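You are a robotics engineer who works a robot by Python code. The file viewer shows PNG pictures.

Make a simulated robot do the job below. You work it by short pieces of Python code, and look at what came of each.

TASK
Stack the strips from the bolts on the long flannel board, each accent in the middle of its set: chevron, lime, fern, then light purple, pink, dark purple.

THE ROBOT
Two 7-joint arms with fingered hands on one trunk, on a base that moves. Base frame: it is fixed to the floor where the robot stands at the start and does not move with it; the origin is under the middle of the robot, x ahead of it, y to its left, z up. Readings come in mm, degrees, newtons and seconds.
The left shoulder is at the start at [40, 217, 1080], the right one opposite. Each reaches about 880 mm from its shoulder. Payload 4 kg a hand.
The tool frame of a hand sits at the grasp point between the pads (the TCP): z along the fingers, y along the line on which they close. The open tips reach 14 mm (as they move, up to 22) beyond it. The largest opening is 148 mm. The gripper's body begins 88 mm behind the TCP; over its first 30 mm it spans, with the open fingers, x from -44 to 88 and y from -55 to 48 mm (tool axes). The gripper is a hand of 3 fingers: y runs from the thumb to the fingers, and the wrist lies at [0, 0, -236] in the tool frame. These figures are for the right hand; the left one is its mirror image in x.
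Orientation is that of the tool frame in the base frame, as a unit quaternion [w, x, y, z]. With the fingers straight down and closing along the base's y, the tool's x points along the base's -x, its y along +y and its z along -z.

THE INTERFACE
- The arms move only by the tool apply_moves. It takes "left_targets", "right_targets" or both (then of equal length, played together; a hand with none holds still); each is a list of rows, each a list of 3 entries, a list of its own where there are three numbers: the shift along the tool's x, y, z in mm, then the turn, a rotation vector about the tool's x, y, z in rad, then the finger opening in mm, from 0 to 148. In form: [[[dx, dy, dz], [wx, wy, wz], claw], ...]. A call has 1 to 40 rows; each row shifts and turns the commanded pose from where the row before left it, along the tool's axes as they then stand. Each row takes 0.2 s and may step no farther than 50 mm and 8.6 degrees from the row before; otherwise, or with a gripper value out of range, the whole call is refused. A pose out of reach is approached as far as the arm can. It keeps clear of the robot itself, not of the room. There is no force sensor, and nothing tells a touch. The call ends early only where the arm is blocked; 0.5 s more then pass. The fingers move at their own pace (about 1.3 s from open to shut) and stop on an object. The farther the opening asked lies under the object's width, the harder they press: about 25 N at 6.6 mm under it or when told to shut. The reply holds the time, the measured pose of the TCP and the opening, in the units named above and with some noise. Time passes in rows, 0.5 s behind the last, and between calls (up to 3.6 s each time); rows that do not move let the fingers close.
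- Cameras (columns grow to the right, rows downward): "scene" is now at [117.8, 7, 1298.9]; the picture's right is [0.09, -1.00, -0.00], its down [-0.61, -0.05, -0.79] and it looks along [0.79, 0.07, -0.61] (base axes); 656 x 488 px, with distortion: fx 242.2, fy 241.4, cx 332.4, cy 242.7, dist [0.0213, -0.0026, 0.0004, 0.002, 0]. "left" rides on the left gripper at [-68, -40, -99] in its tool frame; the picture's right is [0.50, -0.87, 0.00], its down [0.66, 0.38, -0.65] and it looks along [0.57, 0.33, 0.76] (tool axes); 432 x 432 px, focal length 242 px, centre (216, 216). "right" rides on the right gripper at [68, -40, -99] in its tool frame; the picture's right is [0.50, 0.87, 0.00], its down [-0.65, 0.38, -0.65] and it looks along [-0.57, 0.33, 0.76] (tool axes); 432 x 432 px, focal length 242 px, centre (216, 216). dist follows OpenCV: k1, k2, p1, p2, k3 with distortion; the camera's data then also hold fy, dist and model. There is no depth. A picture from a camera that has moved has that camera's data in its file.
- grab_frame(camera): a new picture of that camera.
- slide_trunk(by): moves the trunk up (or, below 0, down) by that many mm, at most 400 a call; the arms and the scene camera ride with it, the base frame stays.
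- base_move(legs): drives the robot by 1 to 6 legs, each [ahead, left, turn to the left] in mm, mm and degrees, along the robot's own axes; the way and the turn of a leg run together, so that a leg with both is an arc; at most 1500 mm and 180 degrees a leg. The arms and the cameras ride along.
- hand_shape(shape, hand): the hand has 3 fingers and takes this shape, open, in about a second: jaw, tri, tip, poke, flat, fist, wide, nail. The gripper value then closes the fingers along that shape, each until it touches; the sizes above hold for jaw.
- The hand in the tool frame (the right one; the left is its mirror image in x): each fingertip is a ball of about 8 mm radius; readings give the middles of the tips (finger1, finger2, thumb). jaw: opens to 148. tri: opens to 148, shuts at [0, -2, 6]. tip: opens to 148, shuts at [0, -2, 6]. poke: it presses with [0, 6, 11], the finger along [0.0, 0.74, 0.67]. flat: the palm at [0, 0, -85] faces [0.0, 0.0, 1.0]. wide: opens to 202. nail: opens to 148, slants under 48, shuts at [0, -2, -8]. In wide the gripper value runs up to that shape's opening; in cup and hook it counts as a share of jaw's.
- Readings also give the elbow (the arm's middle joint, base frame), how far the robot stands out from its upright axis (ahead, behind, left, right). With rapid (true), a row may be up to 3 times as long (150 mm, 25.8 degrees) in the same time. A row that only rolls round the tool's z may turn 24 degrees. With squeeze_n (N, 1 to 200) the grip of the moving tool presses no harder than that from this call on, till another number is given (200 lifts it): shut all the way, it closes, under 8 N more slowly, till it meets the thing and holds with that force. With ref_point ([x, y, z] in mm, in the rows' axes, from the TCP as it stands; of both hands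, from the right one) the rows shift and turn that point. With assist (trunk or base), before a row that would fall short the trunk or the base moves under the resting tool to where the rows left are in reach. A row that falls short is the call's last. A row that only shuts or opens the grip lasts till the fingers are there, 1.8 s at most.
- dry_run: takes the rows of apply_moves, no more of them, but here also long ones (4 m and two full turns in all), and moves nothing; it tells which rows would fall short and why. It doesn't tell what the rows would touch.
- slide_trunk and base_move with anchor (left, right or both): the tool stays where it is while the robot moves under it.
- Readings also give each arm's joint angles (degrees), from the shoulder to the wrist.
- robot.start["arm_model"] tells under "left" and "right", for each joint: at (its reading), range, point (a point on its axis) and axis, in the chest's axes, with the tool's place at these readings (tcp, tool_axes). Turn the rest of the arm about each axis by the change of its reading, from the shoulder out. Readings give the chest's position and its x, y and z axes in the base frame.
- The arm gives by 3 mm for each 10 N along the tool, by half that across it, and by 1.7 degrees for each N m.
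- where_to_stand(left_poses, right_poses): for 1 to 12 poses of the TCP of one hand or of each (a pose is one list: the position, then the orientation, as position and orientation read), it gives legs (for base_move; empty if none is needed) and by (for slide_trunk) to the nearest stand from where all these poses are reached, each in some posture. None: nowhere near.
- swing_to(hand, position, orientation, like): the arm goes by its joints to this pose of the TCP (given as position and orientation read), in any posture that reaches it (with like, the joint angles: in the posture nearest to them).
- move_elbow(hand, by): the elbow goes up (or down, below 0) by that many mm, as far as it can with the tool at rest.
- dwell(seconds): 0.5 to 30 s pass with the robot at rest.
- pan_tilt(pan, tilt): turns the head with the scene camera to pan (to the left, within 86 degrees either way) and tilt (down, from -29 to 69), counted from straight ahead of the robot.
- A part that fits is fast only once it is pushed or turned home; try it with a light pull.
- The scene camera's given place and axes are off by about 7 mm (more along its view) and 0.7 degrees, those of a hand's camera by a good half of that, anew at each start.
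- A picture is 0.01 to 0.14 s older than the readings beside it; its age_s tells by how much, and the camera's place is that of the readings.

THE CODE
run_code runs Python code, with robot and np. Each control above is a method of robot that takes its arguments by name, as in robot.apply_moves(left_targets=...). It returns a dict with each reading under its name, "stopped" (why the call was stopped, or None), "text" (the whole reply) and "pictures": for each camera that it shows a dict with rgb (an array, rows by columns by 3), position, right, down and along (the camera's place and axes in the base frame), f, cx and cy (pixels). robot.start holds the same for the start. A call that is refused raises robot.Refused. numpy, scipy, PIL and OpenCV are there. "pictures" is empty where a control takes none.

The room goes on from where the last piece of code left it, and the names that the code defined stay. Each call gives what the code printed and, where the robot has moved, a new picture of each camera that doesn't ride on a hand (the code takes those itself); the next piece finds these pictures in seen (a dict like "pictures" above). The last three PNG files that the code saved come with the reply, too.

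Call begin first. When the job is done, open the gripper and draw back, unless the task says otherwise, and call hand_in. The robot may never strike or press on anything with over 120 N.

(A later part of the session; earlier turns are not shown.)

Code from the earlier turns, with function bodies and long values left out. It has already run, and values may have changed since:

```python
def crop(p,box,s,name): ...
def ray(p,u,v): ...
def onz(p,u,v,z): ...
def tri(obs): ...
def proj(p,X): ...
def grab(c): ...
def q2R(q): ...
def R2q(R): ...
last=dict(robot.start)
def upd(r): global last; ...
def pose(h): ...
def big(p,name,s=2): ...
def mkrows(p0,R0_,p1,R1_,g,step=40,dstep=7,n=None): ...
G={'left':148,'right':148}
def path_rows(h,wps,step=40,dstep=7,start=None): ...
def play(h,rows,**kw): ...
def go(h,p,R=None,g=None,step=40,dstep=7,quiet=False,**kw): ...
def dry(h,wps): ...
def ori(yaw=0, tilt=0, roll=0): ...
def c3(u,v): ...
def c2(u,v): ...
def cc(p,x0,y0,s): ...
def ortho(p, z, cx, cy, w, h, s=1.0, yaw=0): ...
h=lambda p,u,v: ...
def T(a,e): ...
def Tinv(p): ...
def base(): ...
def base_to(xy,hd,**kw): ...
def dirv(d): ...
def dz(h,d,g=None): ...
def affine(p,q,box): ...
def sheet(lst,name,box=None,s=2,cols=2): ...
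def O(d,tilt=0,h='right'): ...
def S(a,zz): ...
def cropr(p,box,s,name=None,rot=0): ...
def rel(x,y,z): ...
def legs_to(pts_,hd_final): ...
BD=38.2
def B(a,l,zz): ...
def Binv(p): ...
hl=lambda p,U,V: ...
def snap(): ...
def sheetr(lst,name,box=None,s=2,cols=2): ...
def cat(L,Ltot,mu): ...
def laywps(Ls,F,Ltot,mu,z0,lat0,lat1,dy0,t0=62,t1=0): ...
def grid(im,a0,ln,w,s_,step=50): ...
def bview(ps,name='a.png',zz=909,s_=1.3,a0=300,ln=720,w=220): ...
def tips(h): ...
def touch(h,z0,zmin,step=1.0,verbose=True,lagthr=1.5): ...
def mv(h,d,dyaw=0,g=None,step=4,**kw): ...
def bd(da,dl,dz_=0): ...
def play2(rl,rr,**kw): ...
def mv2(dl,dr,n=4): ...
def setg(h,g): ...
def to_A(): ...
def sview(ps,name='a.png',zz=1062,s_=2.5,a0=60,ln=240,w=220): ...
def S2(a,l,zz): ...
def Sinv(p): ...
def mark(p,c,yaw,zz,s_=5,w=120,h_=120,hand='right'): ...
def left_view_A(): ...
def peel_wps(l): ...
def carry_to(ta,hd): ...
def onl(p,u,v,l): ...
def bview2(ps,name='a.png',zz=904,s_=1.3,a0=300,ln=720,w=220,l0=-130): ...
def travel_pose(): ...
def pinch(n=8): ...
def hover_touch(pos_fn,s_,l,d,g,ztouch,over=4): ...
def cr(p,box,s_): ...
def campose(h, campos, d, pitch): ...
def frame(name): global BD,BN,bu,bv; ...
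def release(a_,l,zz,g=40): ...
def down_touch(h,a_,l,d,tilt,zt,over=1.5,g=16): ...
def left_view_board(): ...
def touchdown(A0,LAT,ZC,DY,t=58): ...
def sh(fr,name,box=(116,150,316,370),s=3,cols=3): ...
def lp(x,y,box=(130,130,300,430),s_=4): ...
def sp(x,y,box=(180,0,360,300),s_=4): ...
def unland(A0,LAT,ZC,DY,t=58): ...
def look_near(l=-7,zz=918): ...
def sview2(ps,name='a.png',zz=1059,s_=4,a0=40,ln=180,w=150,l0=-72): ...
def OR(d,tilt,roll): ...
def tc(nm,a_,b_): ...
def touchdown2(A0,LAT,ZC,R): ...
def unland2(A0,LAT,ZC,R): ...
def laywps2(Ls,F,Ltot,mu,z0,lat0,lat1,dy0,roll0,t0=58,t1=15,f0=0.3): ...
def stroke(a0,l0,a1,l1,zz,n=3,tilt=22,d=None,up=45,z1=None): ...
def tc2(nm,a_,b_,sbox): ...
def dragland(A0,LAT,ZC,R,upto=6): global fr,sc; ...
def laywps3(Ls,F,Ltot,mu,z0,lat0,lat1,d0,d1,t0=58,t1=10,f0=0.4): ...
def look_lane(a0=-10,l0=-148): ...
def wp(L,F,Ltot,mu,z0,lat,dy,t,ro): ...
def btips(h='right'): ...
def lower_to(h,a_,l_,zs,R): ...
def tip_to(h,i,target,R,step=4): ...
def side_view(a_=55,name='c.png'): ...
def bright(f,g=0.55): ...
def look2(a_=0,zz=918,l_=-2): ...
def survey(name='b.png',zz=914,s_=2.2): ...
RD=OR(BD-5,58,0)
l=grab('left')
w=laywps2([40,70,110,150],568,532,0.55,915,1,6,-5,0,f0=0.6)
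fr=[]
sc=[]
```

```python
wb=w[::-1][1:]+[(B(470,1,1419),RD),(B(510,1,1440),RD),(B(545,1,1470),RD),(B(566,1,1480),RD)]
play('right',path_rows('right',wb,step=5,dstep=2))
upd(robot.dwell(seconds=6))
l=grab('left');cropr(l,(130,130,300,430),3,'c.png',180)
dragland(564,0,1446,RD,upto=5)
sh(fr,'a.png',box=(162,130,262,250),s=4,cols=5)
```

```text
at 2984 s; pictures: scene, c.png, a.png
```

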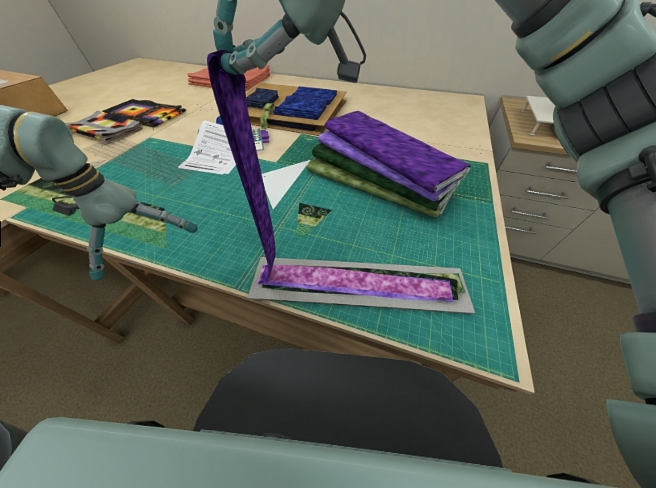

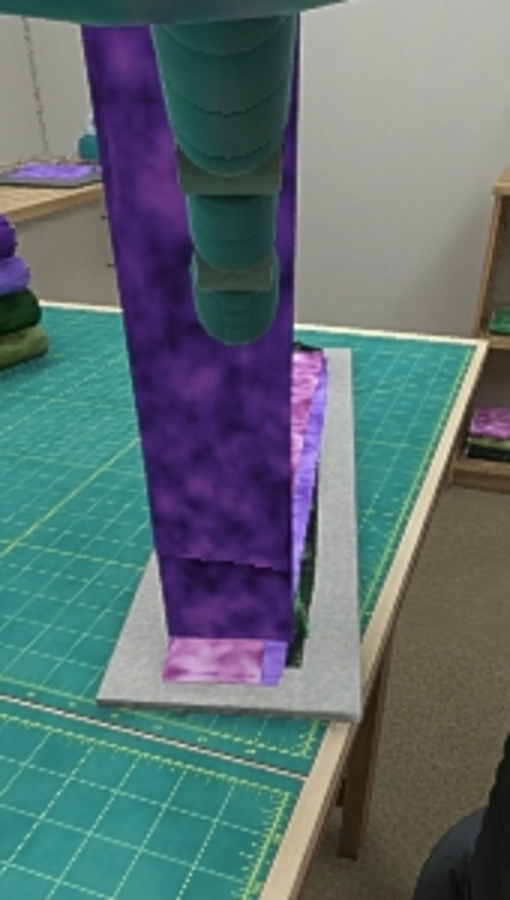

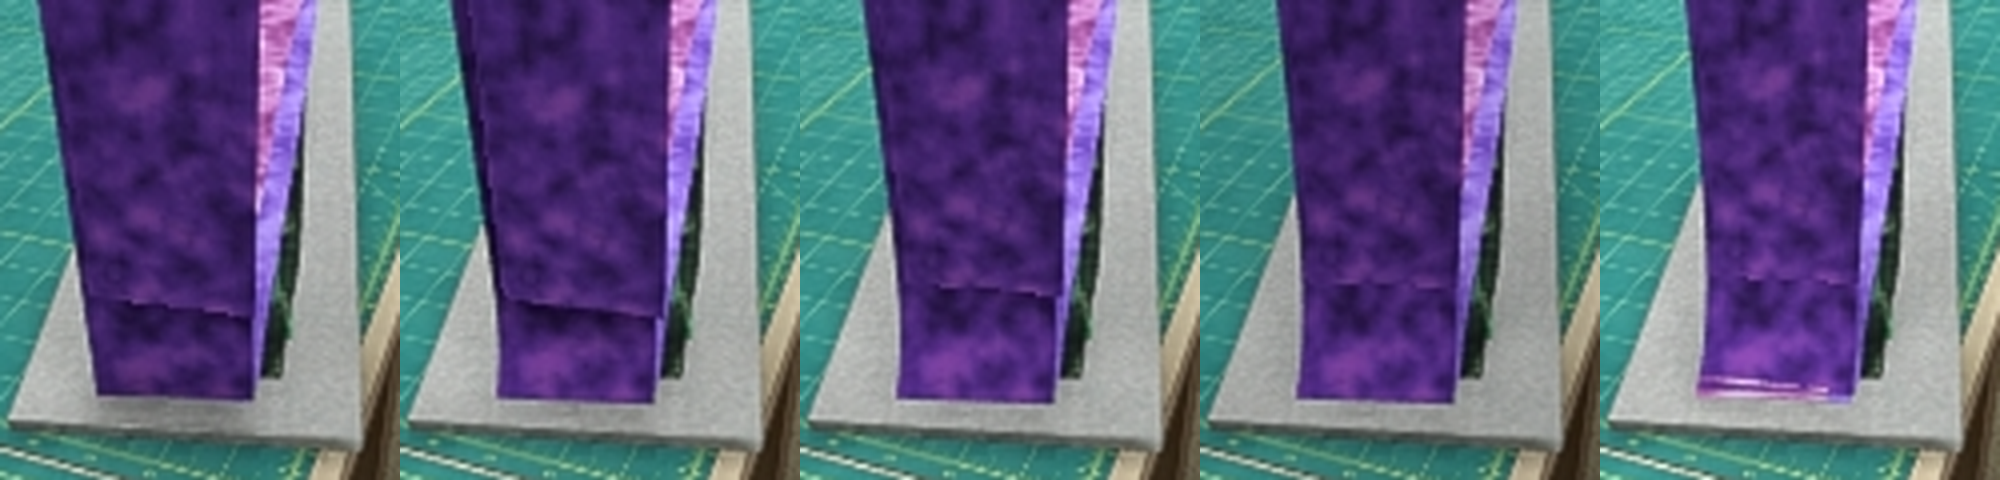

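```python
w=laywps2([30,50,80,110,150],590,532,0.55,915,0,6,-5,0,f0=0.6)
fr=[];sc=[]
for x in w:
    play('right',path_rows('right',[x],step=5,dstep=2));snap();sc.append(grab('scene'))
sh(fr[1:],'a.png',box=(142,110,262,260),s=4,cols=4)
bview([fr[-1],sc[-1]],'c.png',zz=914,s_=3,a0=480,ln=300,w=180)
```

```text
at 3000 s; pictures: scene, a.png, c.png
```

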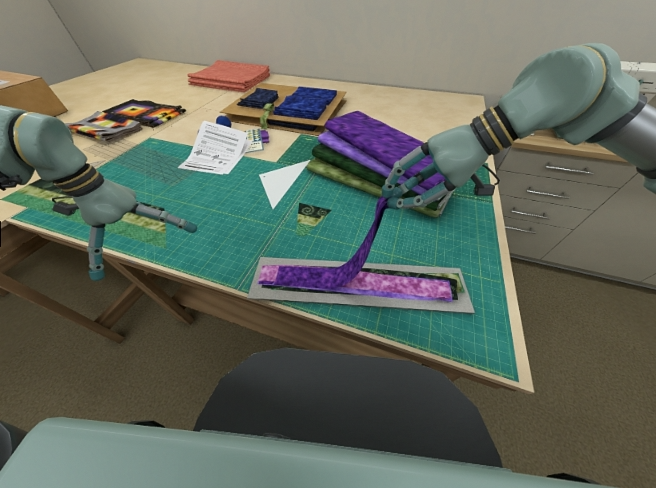

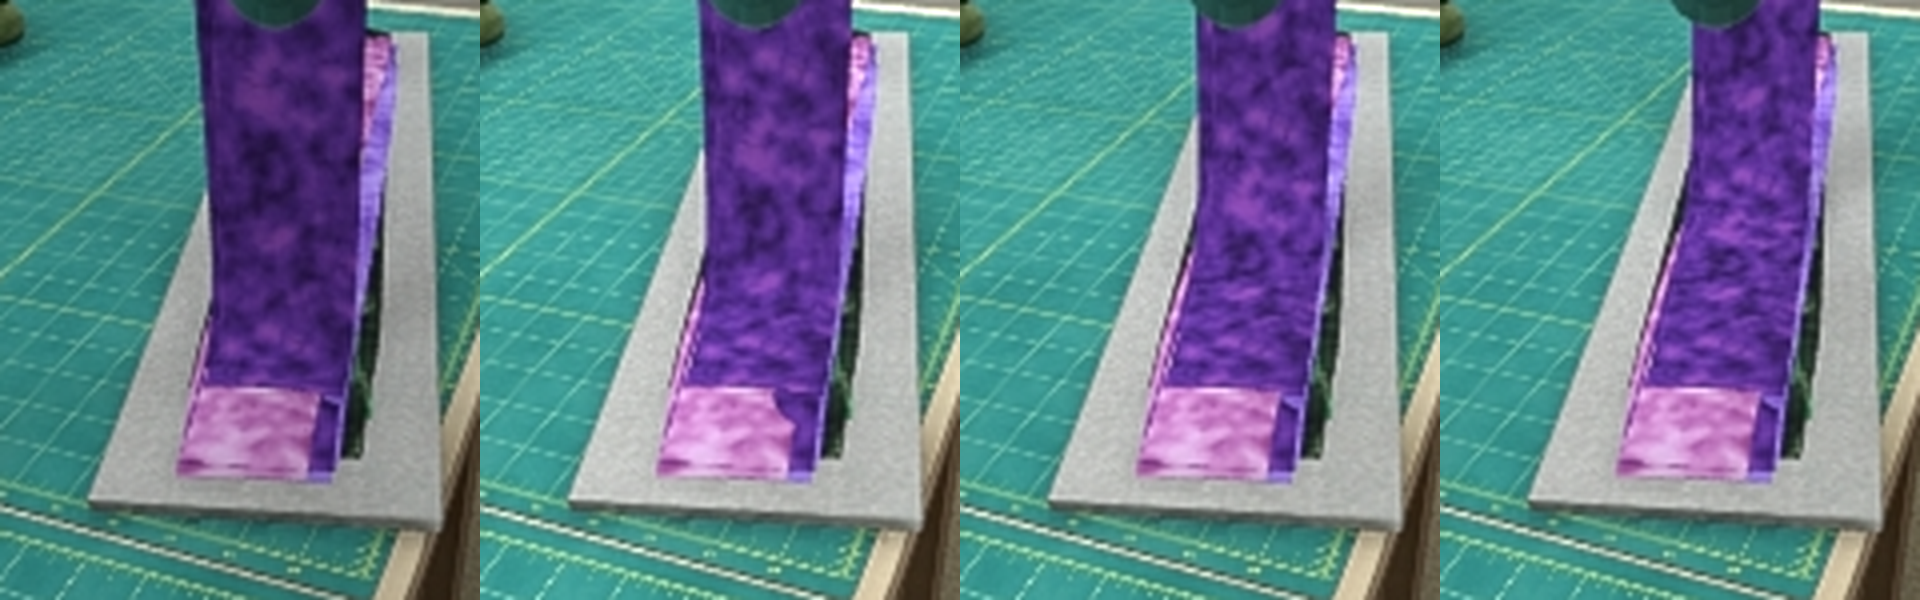

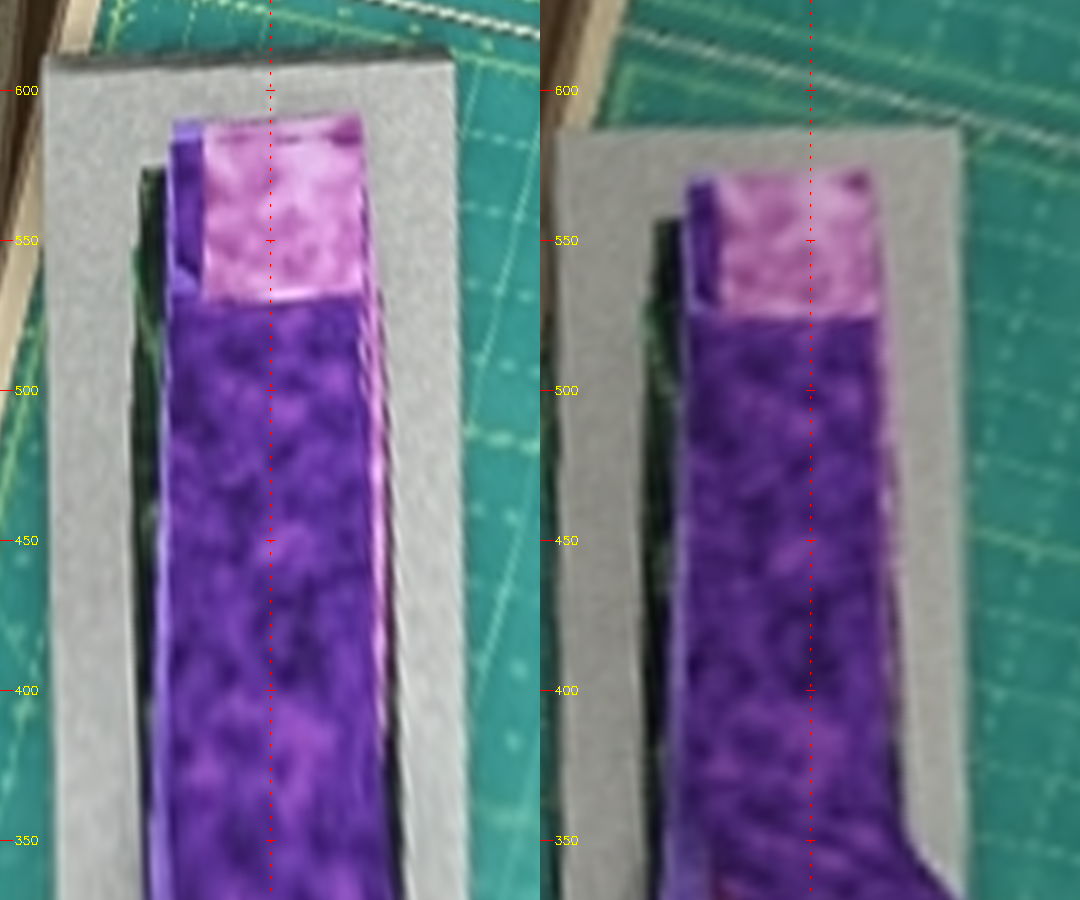

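```python
w=laywps2([200,250,300,350],586,524,0.45,926,0,10,-5,0,f0=0.6)
for p,_ in w: print(Binv(p))
w.append((B(68,10,970),O(BD,15)))
fr=[];sc=[]
for x in w:
    play('right',path_rows('right',[x],step=5,dstep=2));snap();sc.append(grab('scene'))
f1=grab('right')
sh([fr[-1]],'a.png',box=(142,90,282,260),s=5,cols=1)
sh([bright(f1,.7)],'b.png',box=(116,150,316,350),s=4,cols=1)
bview([fr[-1],sc[-1]],'c.png',zz=914,s_=2,a0=320,ln=620,w=180)
```

```text
[ 206.6    7.2 1172.3]
[ 153.4    8.3 1109.7]
[ 113.2    9.  1052.5]
[  85.8    9.5 1003.2]
at 3016 s; pictures: scene, a.png, b.png, c.png
```

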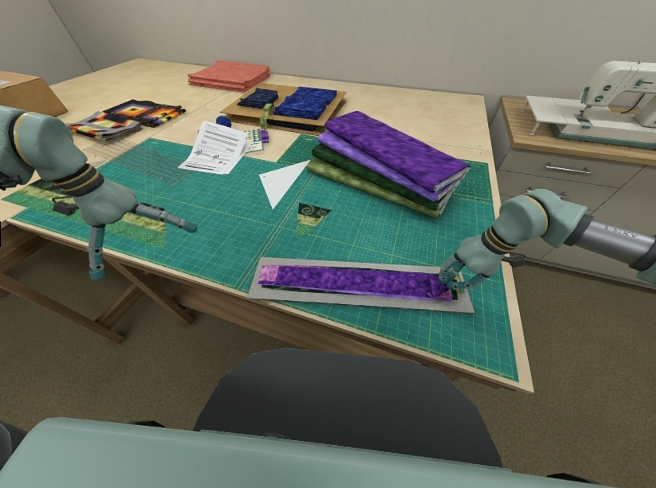

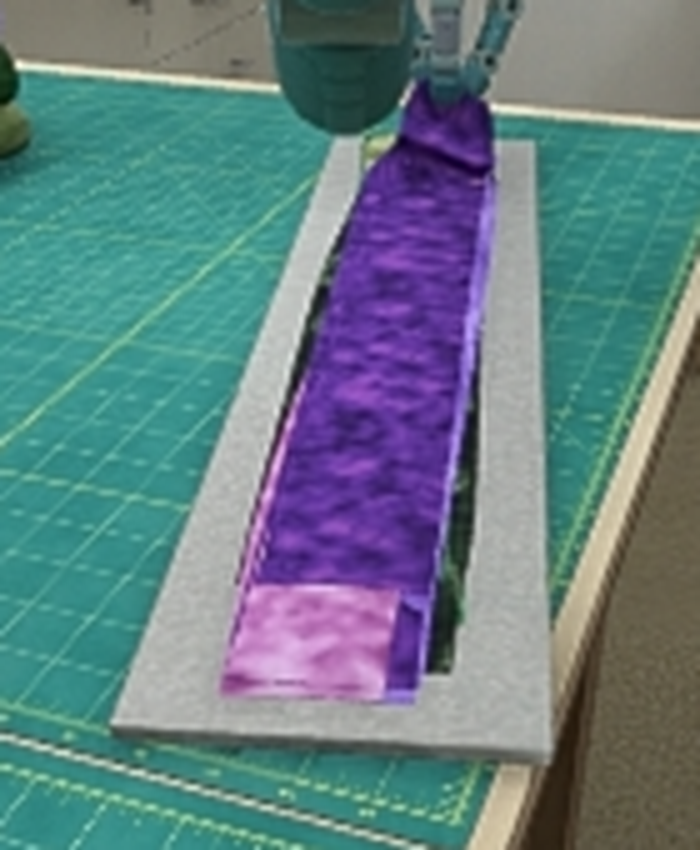

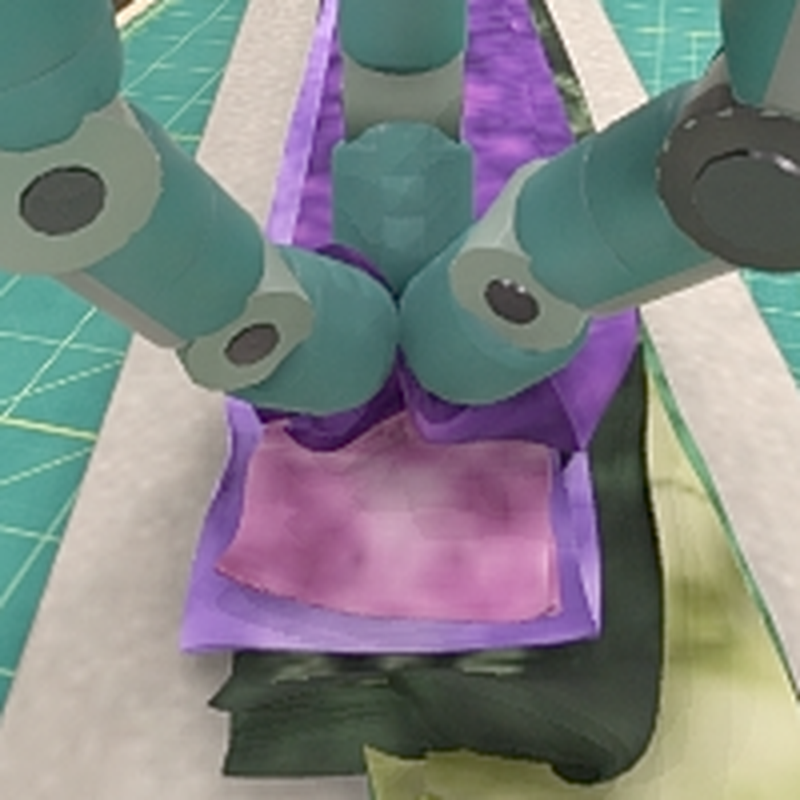

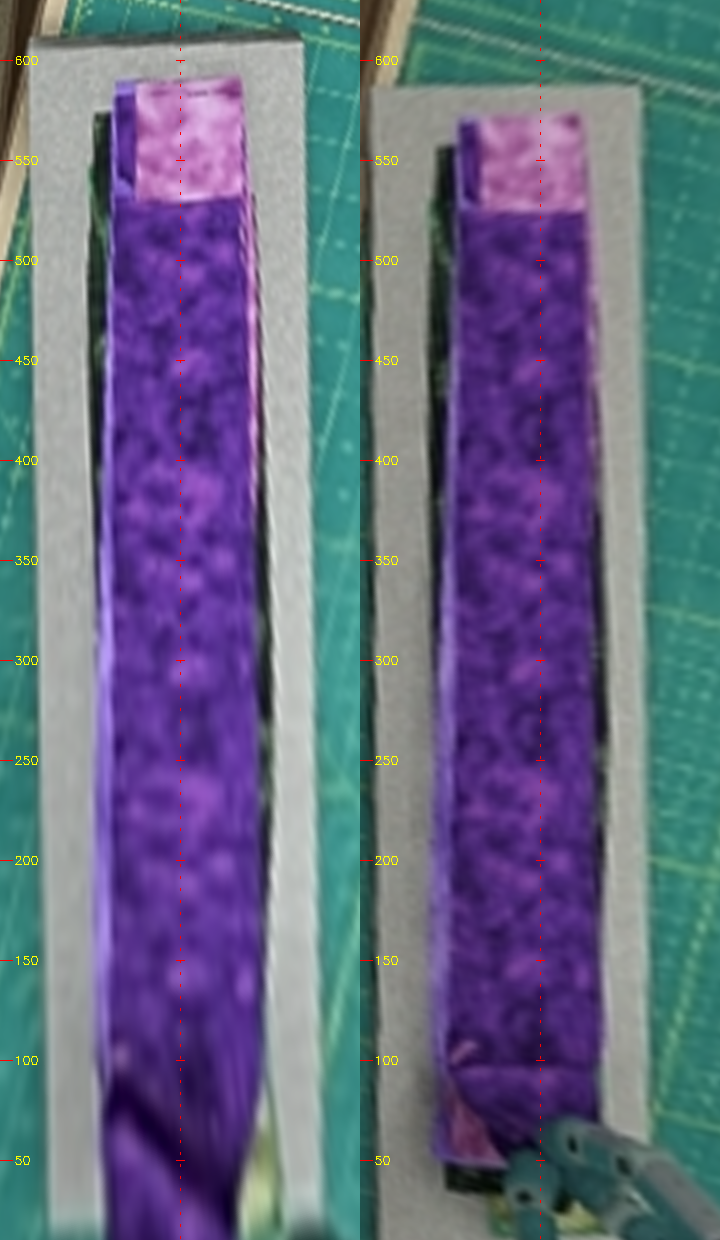

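```python
fr=[]
go('right',B(56,13,955),O(BD,12),step=2,dstep=1,quiet=True);fr.append(grab('right'))
go('right',B(52,13,945),O(BD,10),step=2,dstep=1,quiet=True);fr.append(grab('right'));snap()
l=fr.pop()
play('right',[[[0,0,0],[0,0,0],20]],squeeze_n=200);fr.append(grab('right'))
setg('right',38);fr.append(grab('right'))
sh([bright(f,.65) for f in fr],'a.png',box=(116,150,316,330),s=4,cols=2)
bview([l],'c.png',zz=914,s_=2,a0=320,ln=620,w=180)
```

```text
at 3022 s; pictures: scene, a.png, c.png
```

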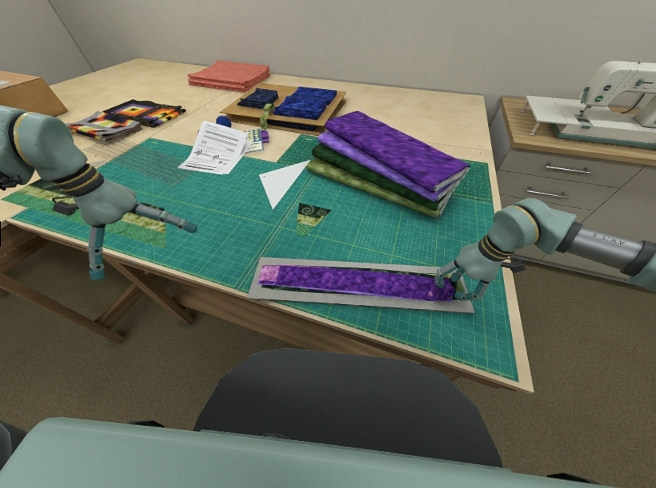

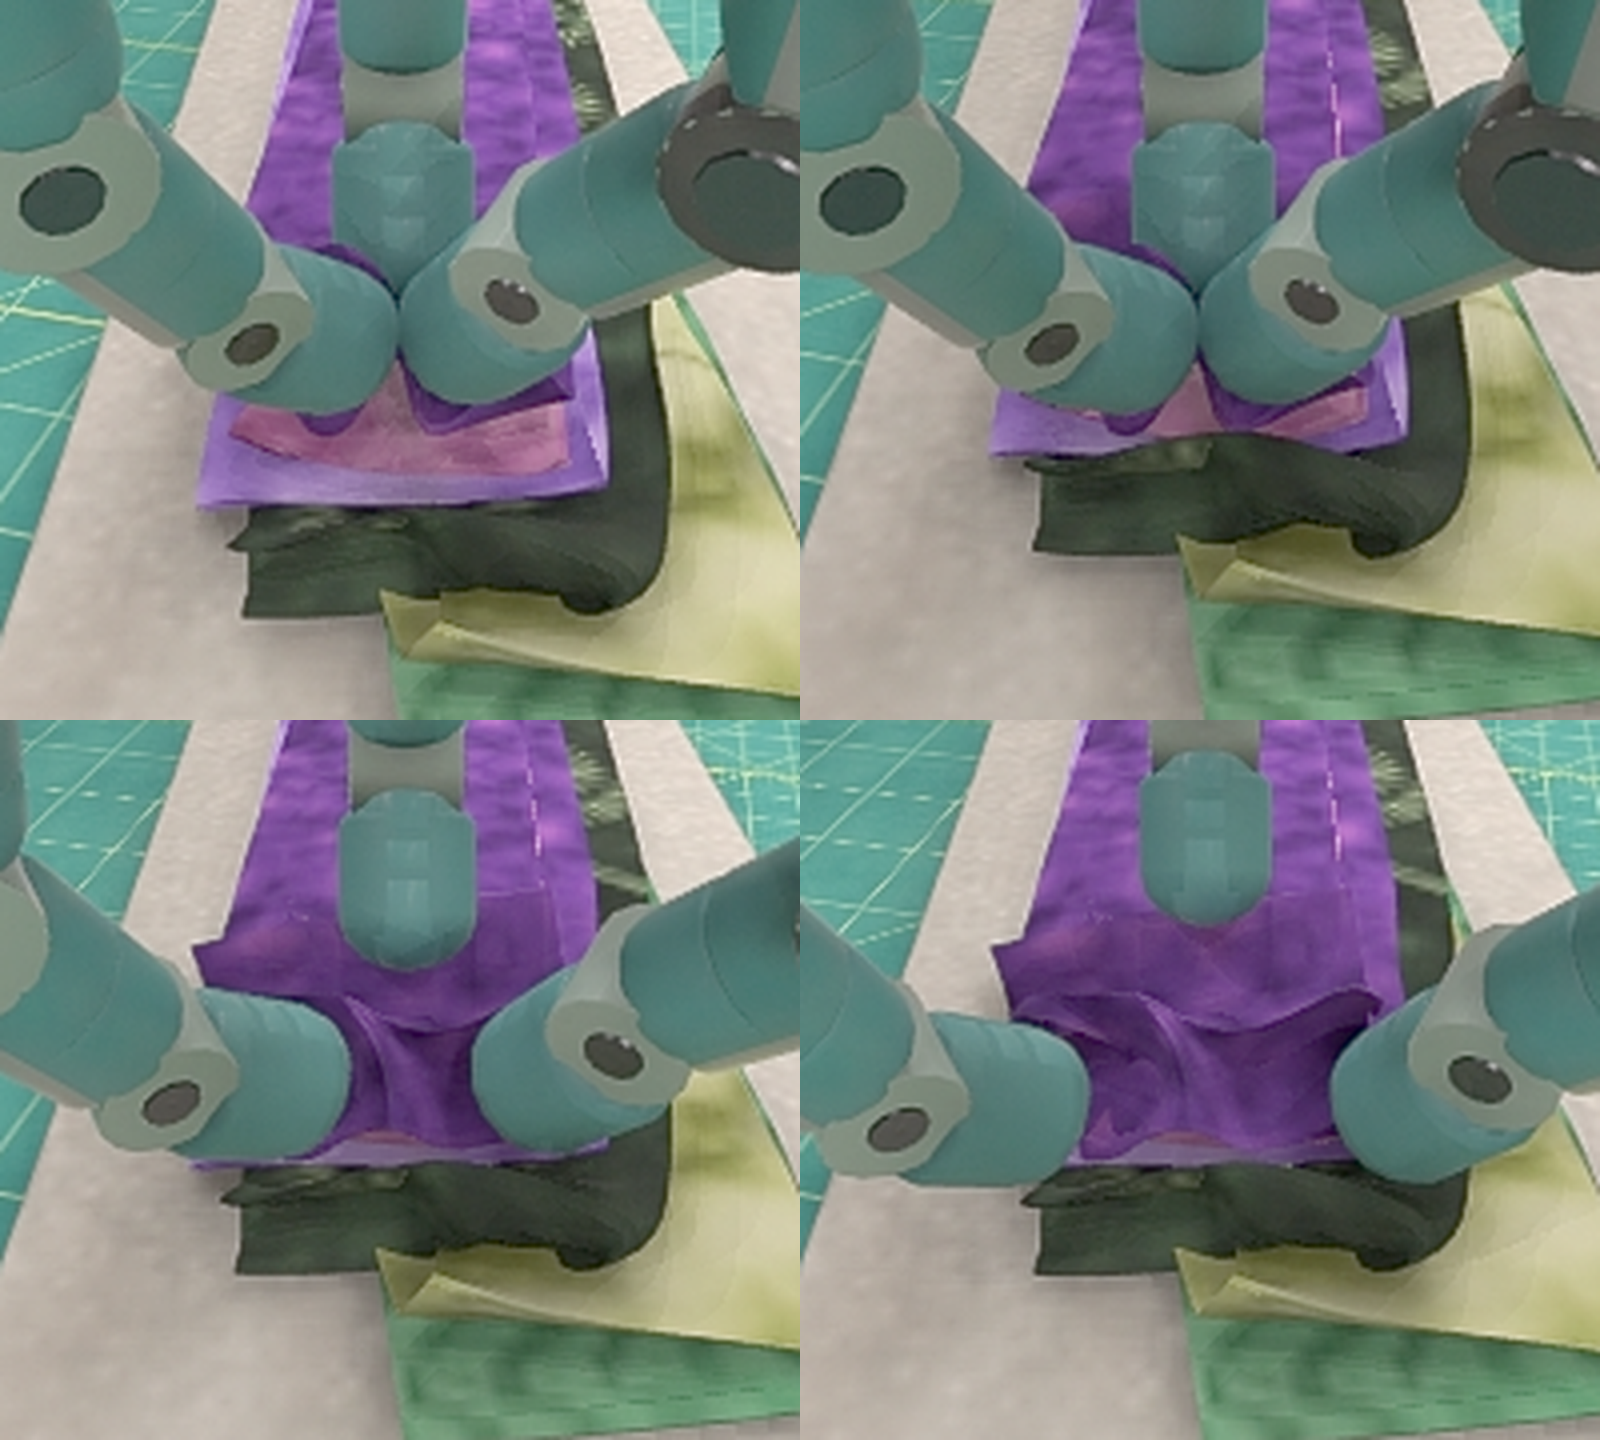

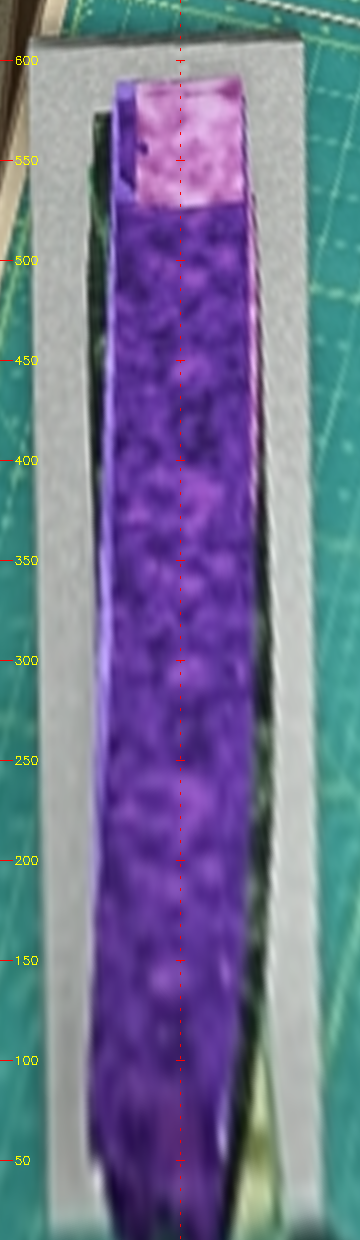

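```python
mv('right',bd(-3,0,35),step=3)
a,b=look2(-5,zz=921,l_=8)
c=side_view()
```

```text
at 3035 s; pictures: scene, a.png, b.png, c.png
```

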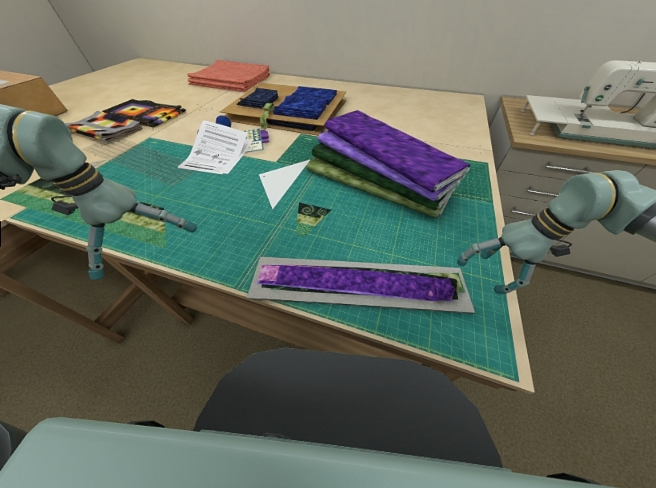

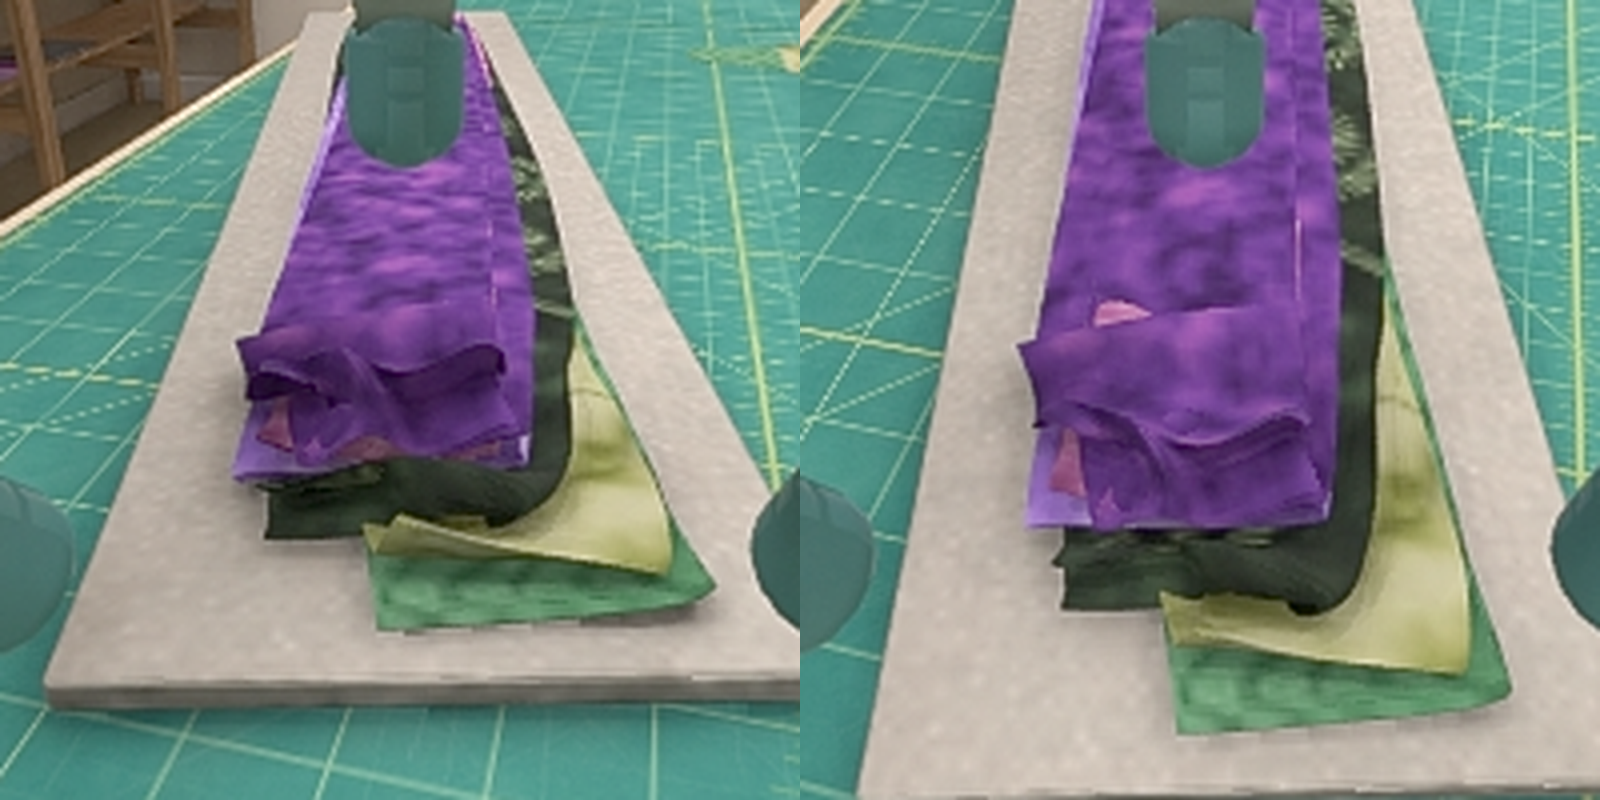

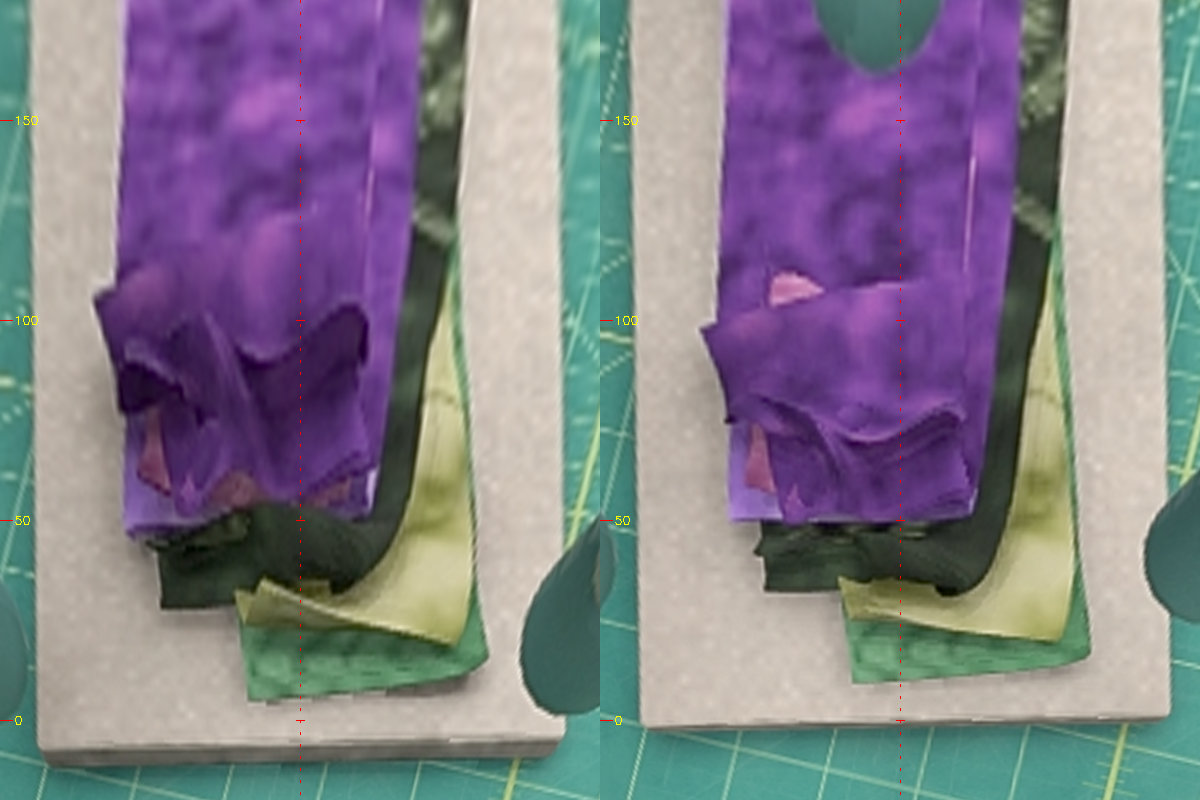

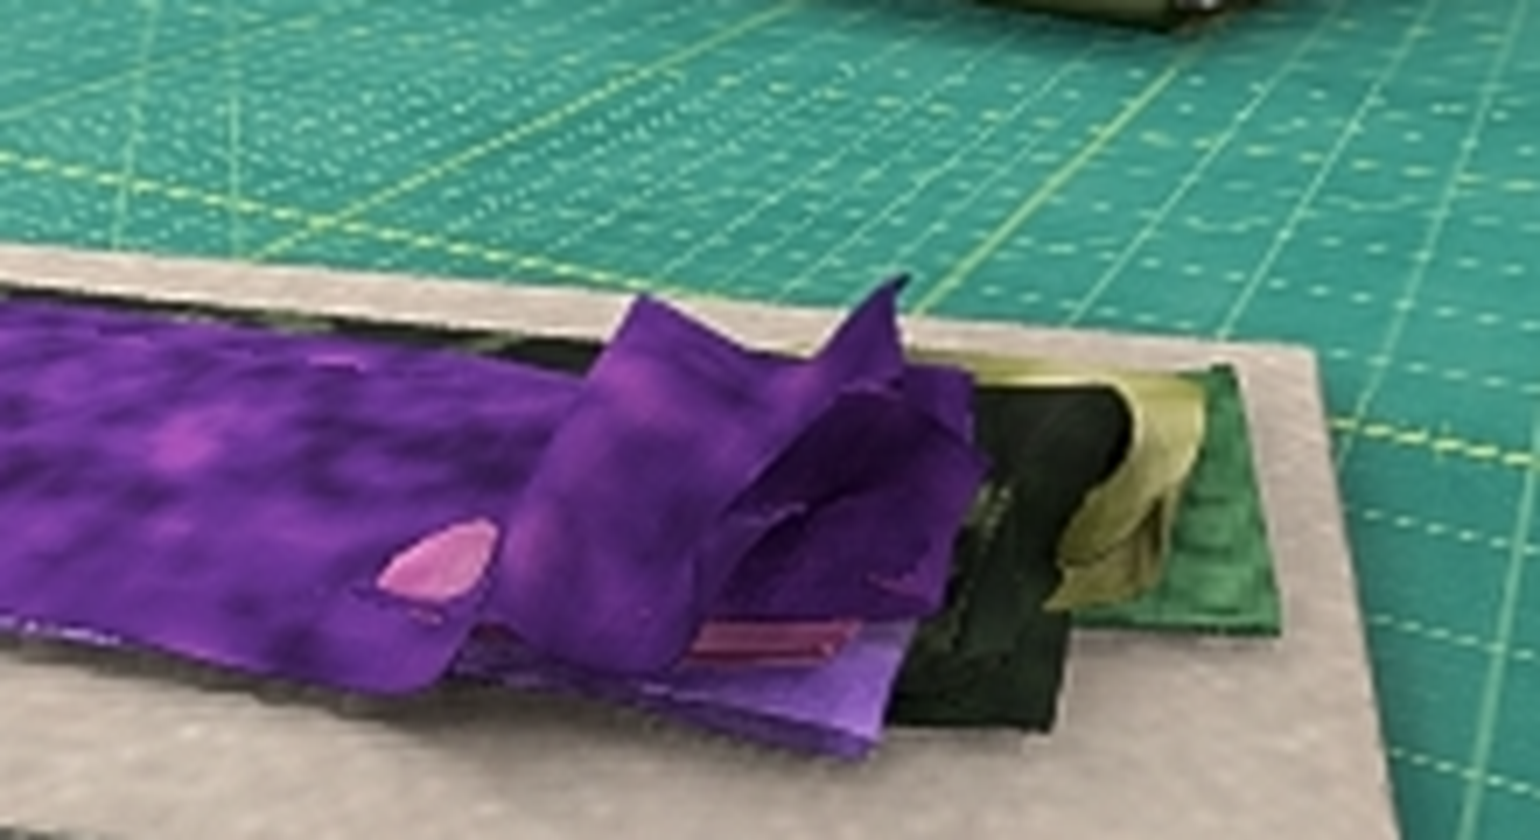

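```python
R=O(BD,28)
go('right',B(35,8,990),R,quiet=True);setg('right',14)
go('right',B(54,8,955),R,step=6,quiet=True);print(btips())
fr=[grab('right')]
go('right',B(57,8,942),R,step=2,quiet=True);fr.append(grab('right'))
lower_to('right',58,8,[938,936,934.5,933,932],R);print(btips(),last['right_opening']);fr.append(grab('right'))
sh([bright(f,.65) for f in fr],'a.png',box=(116,150,316,330),s=3,cols=3)
upd(robot.hand_shape(shape='jaw',hand='left'));G['left']=148
play('left',[[[0,0,0],[0,0,0],0]],squeeze_n=15)
RL=O(BD+180,22,'left')
go('left',B(560,10,1030),RL,quiet=True)
go('left',B(495,4,950),RL,step=12,quiet=True);l=grab('left')
bview([bright(l,.7)],'b.png',zz=917,s_=5,a0=520,ln=140,w=150)
```

```text
[array([ 50.6,  21. , 946.5]), array([ 71. ,   7.5, 957. ]), array([ 51. ,  -4.4, 946.7])]
[(936, 936.4), (934.5, 934.7), (933, 933.9), (932, 932.2)]
[array([ 55. ,  20.6, 923.1]), array([ 75.3,   7. , 933.6]), array([ 55.3,  -4.9, 923.3])] 13.7
at 3055 s; pictures: scene, a.png, b.png
```

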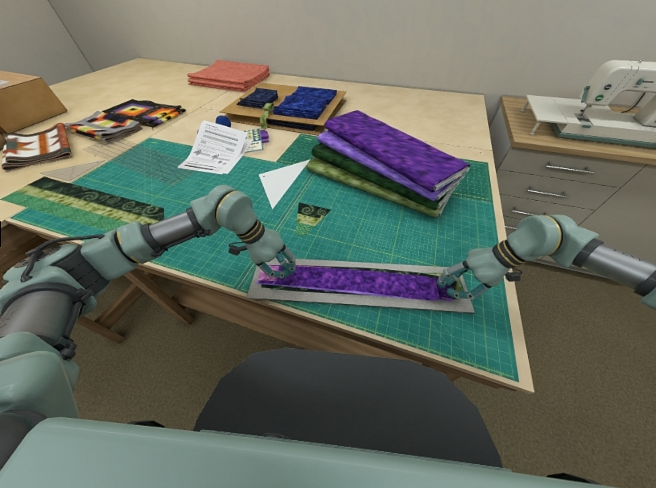

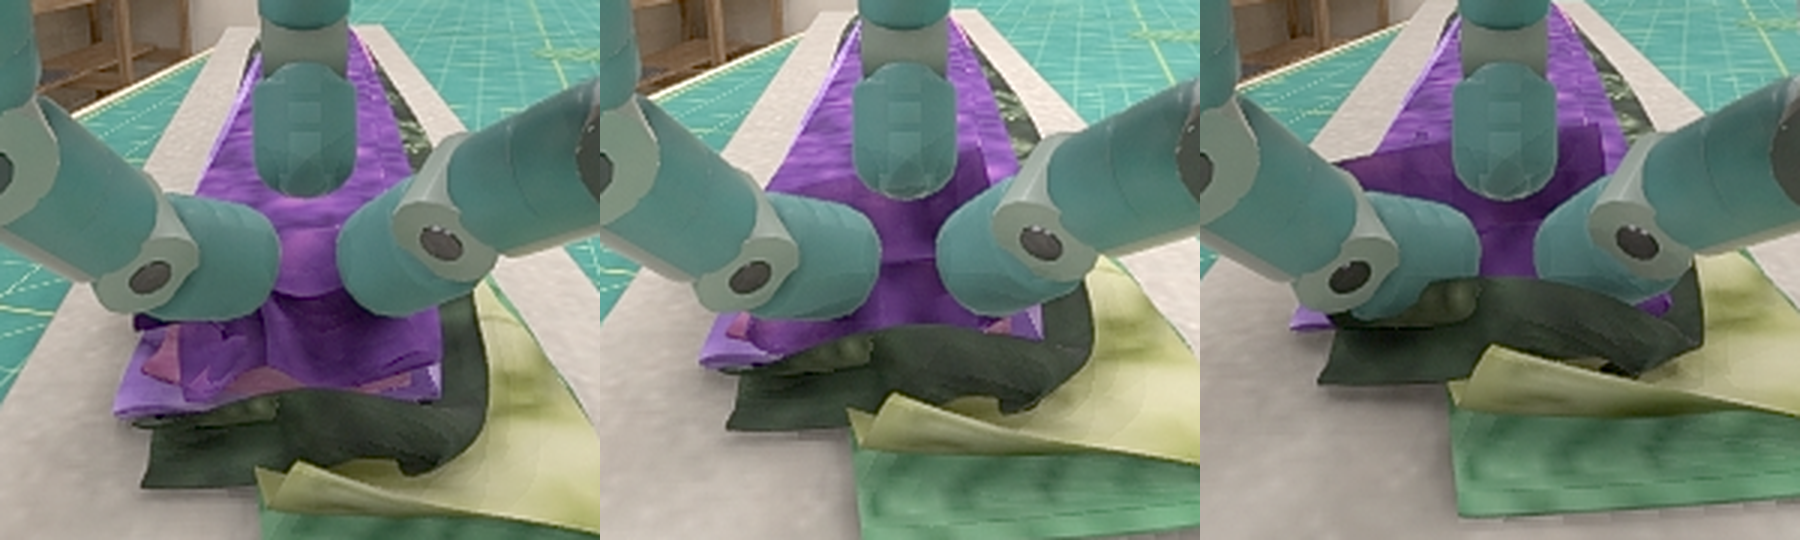

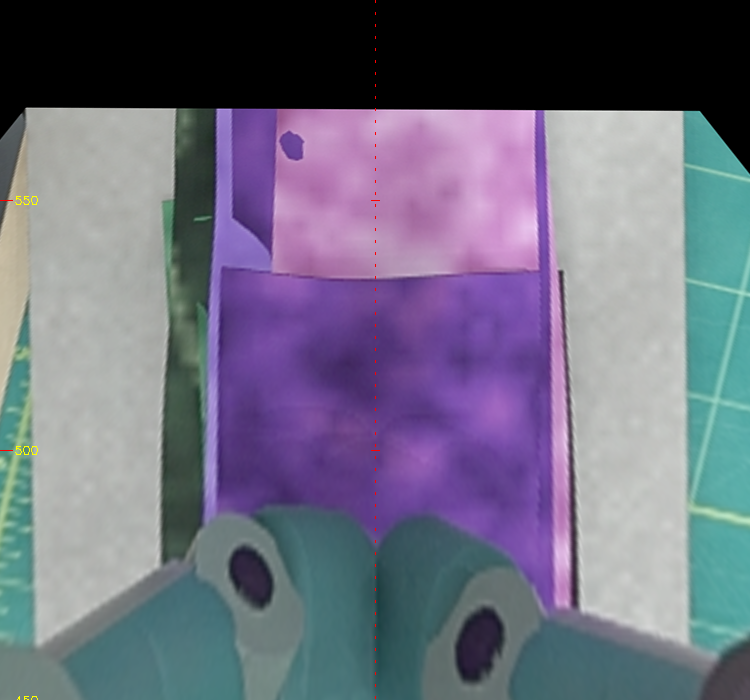

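```python
dz('right',-1.8);print(Binv(pose('right')[0]))
lower_to('left',495,4,[938,935,933,931.5,930.2],RL);print(btips('left'))
ls=[];rs=[]
for k in range(3):
    mv('left',bd(10,0,-0.1),step=1.5);print(Binv(pose('left')[0]))
    ls.append(grab('left'));rs.append(grab('right'))
bview([bright(p,.7) for p in ls],'b.png',zz=915,s_=4,a0=560,ln=120,w=140)
sh([bright(f,.65) for f in rs],'a.png',box=(116,150,316,330),s=3,cols=3)
```

```text
[ 58.1   8.  930.2]
[(935, 935.9), (933, 933.6), (931.5, 931.9), (930.2, 932.9)]
[array([496.4,  10.2, 925.4]), array([487.2,   5.1, 929.1]), array([495.9,  -2. , 925.5])]
[505.5   4.4 931.9]
[516.4   5.  930.2]
[526.    4.9 931. ]
at 3065 s; pictures: scene, b.png, a.png
```

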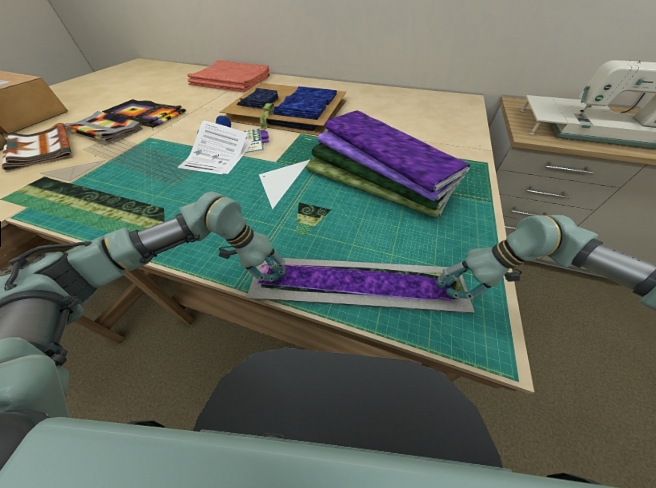

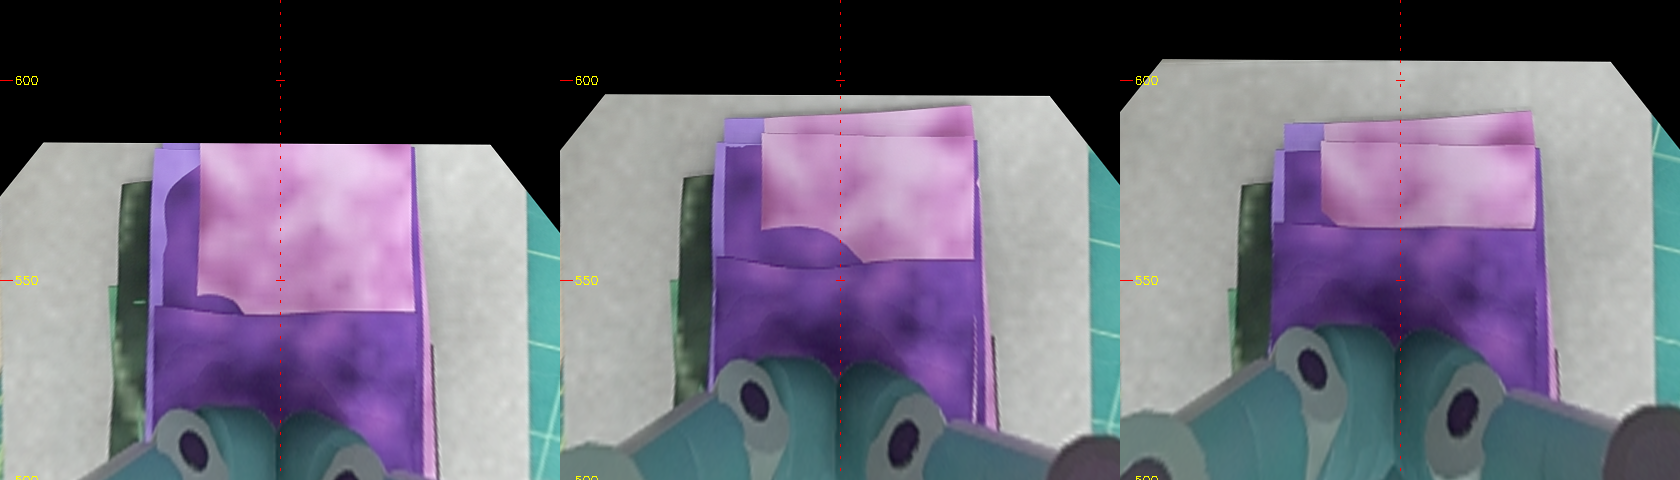

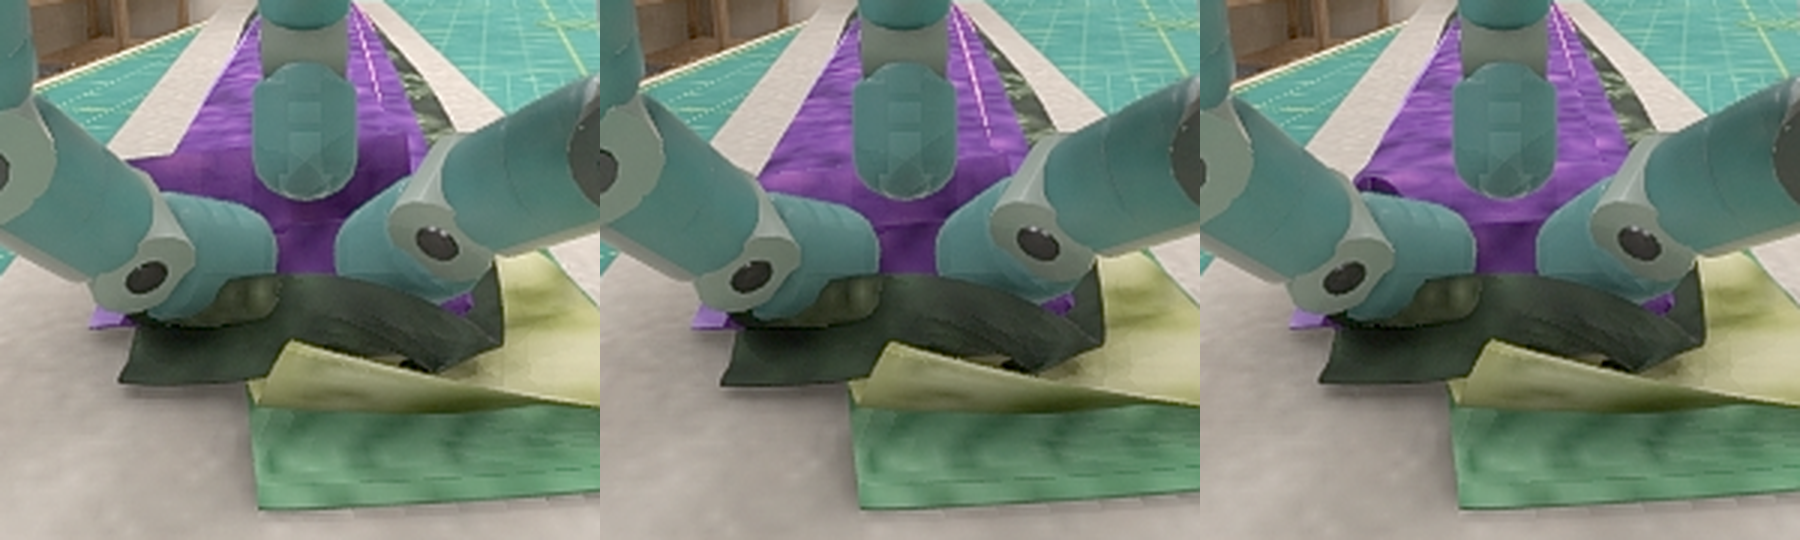

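```python
mv('left',[0,0,10],step=2.5)
go('left',B(508,4,940),RL,step=5,quiet=True)
lower_to('left',508,4,[936,933.5,931.8,930.2],RL)
ls=[];rs=[]
for k in range(3):
    mv('left',bd(7,0,-0.2),step=1.5);print(Binv(pose('left')[0]))
    ls.append(grab('left'));rs.append(grab('right'))
bview([bright(p,.7) for p in ls],'b.png',zz=915,s_=4,a0=560,ln=120,w=140)
sh([bright(f,.65) for f in rs],'a.png',box=(116,150,316,330),s=3,cols=3)
```

```text
[(933.5, 933.4), (931.8, 930.9), (930.2, 931.1)]
[515.5   2.  929.7]
[521.5   2.2 930. ]
[527.4   1.9 930.4]
at 3075 s; pictures: scene, b.png, a.png
```

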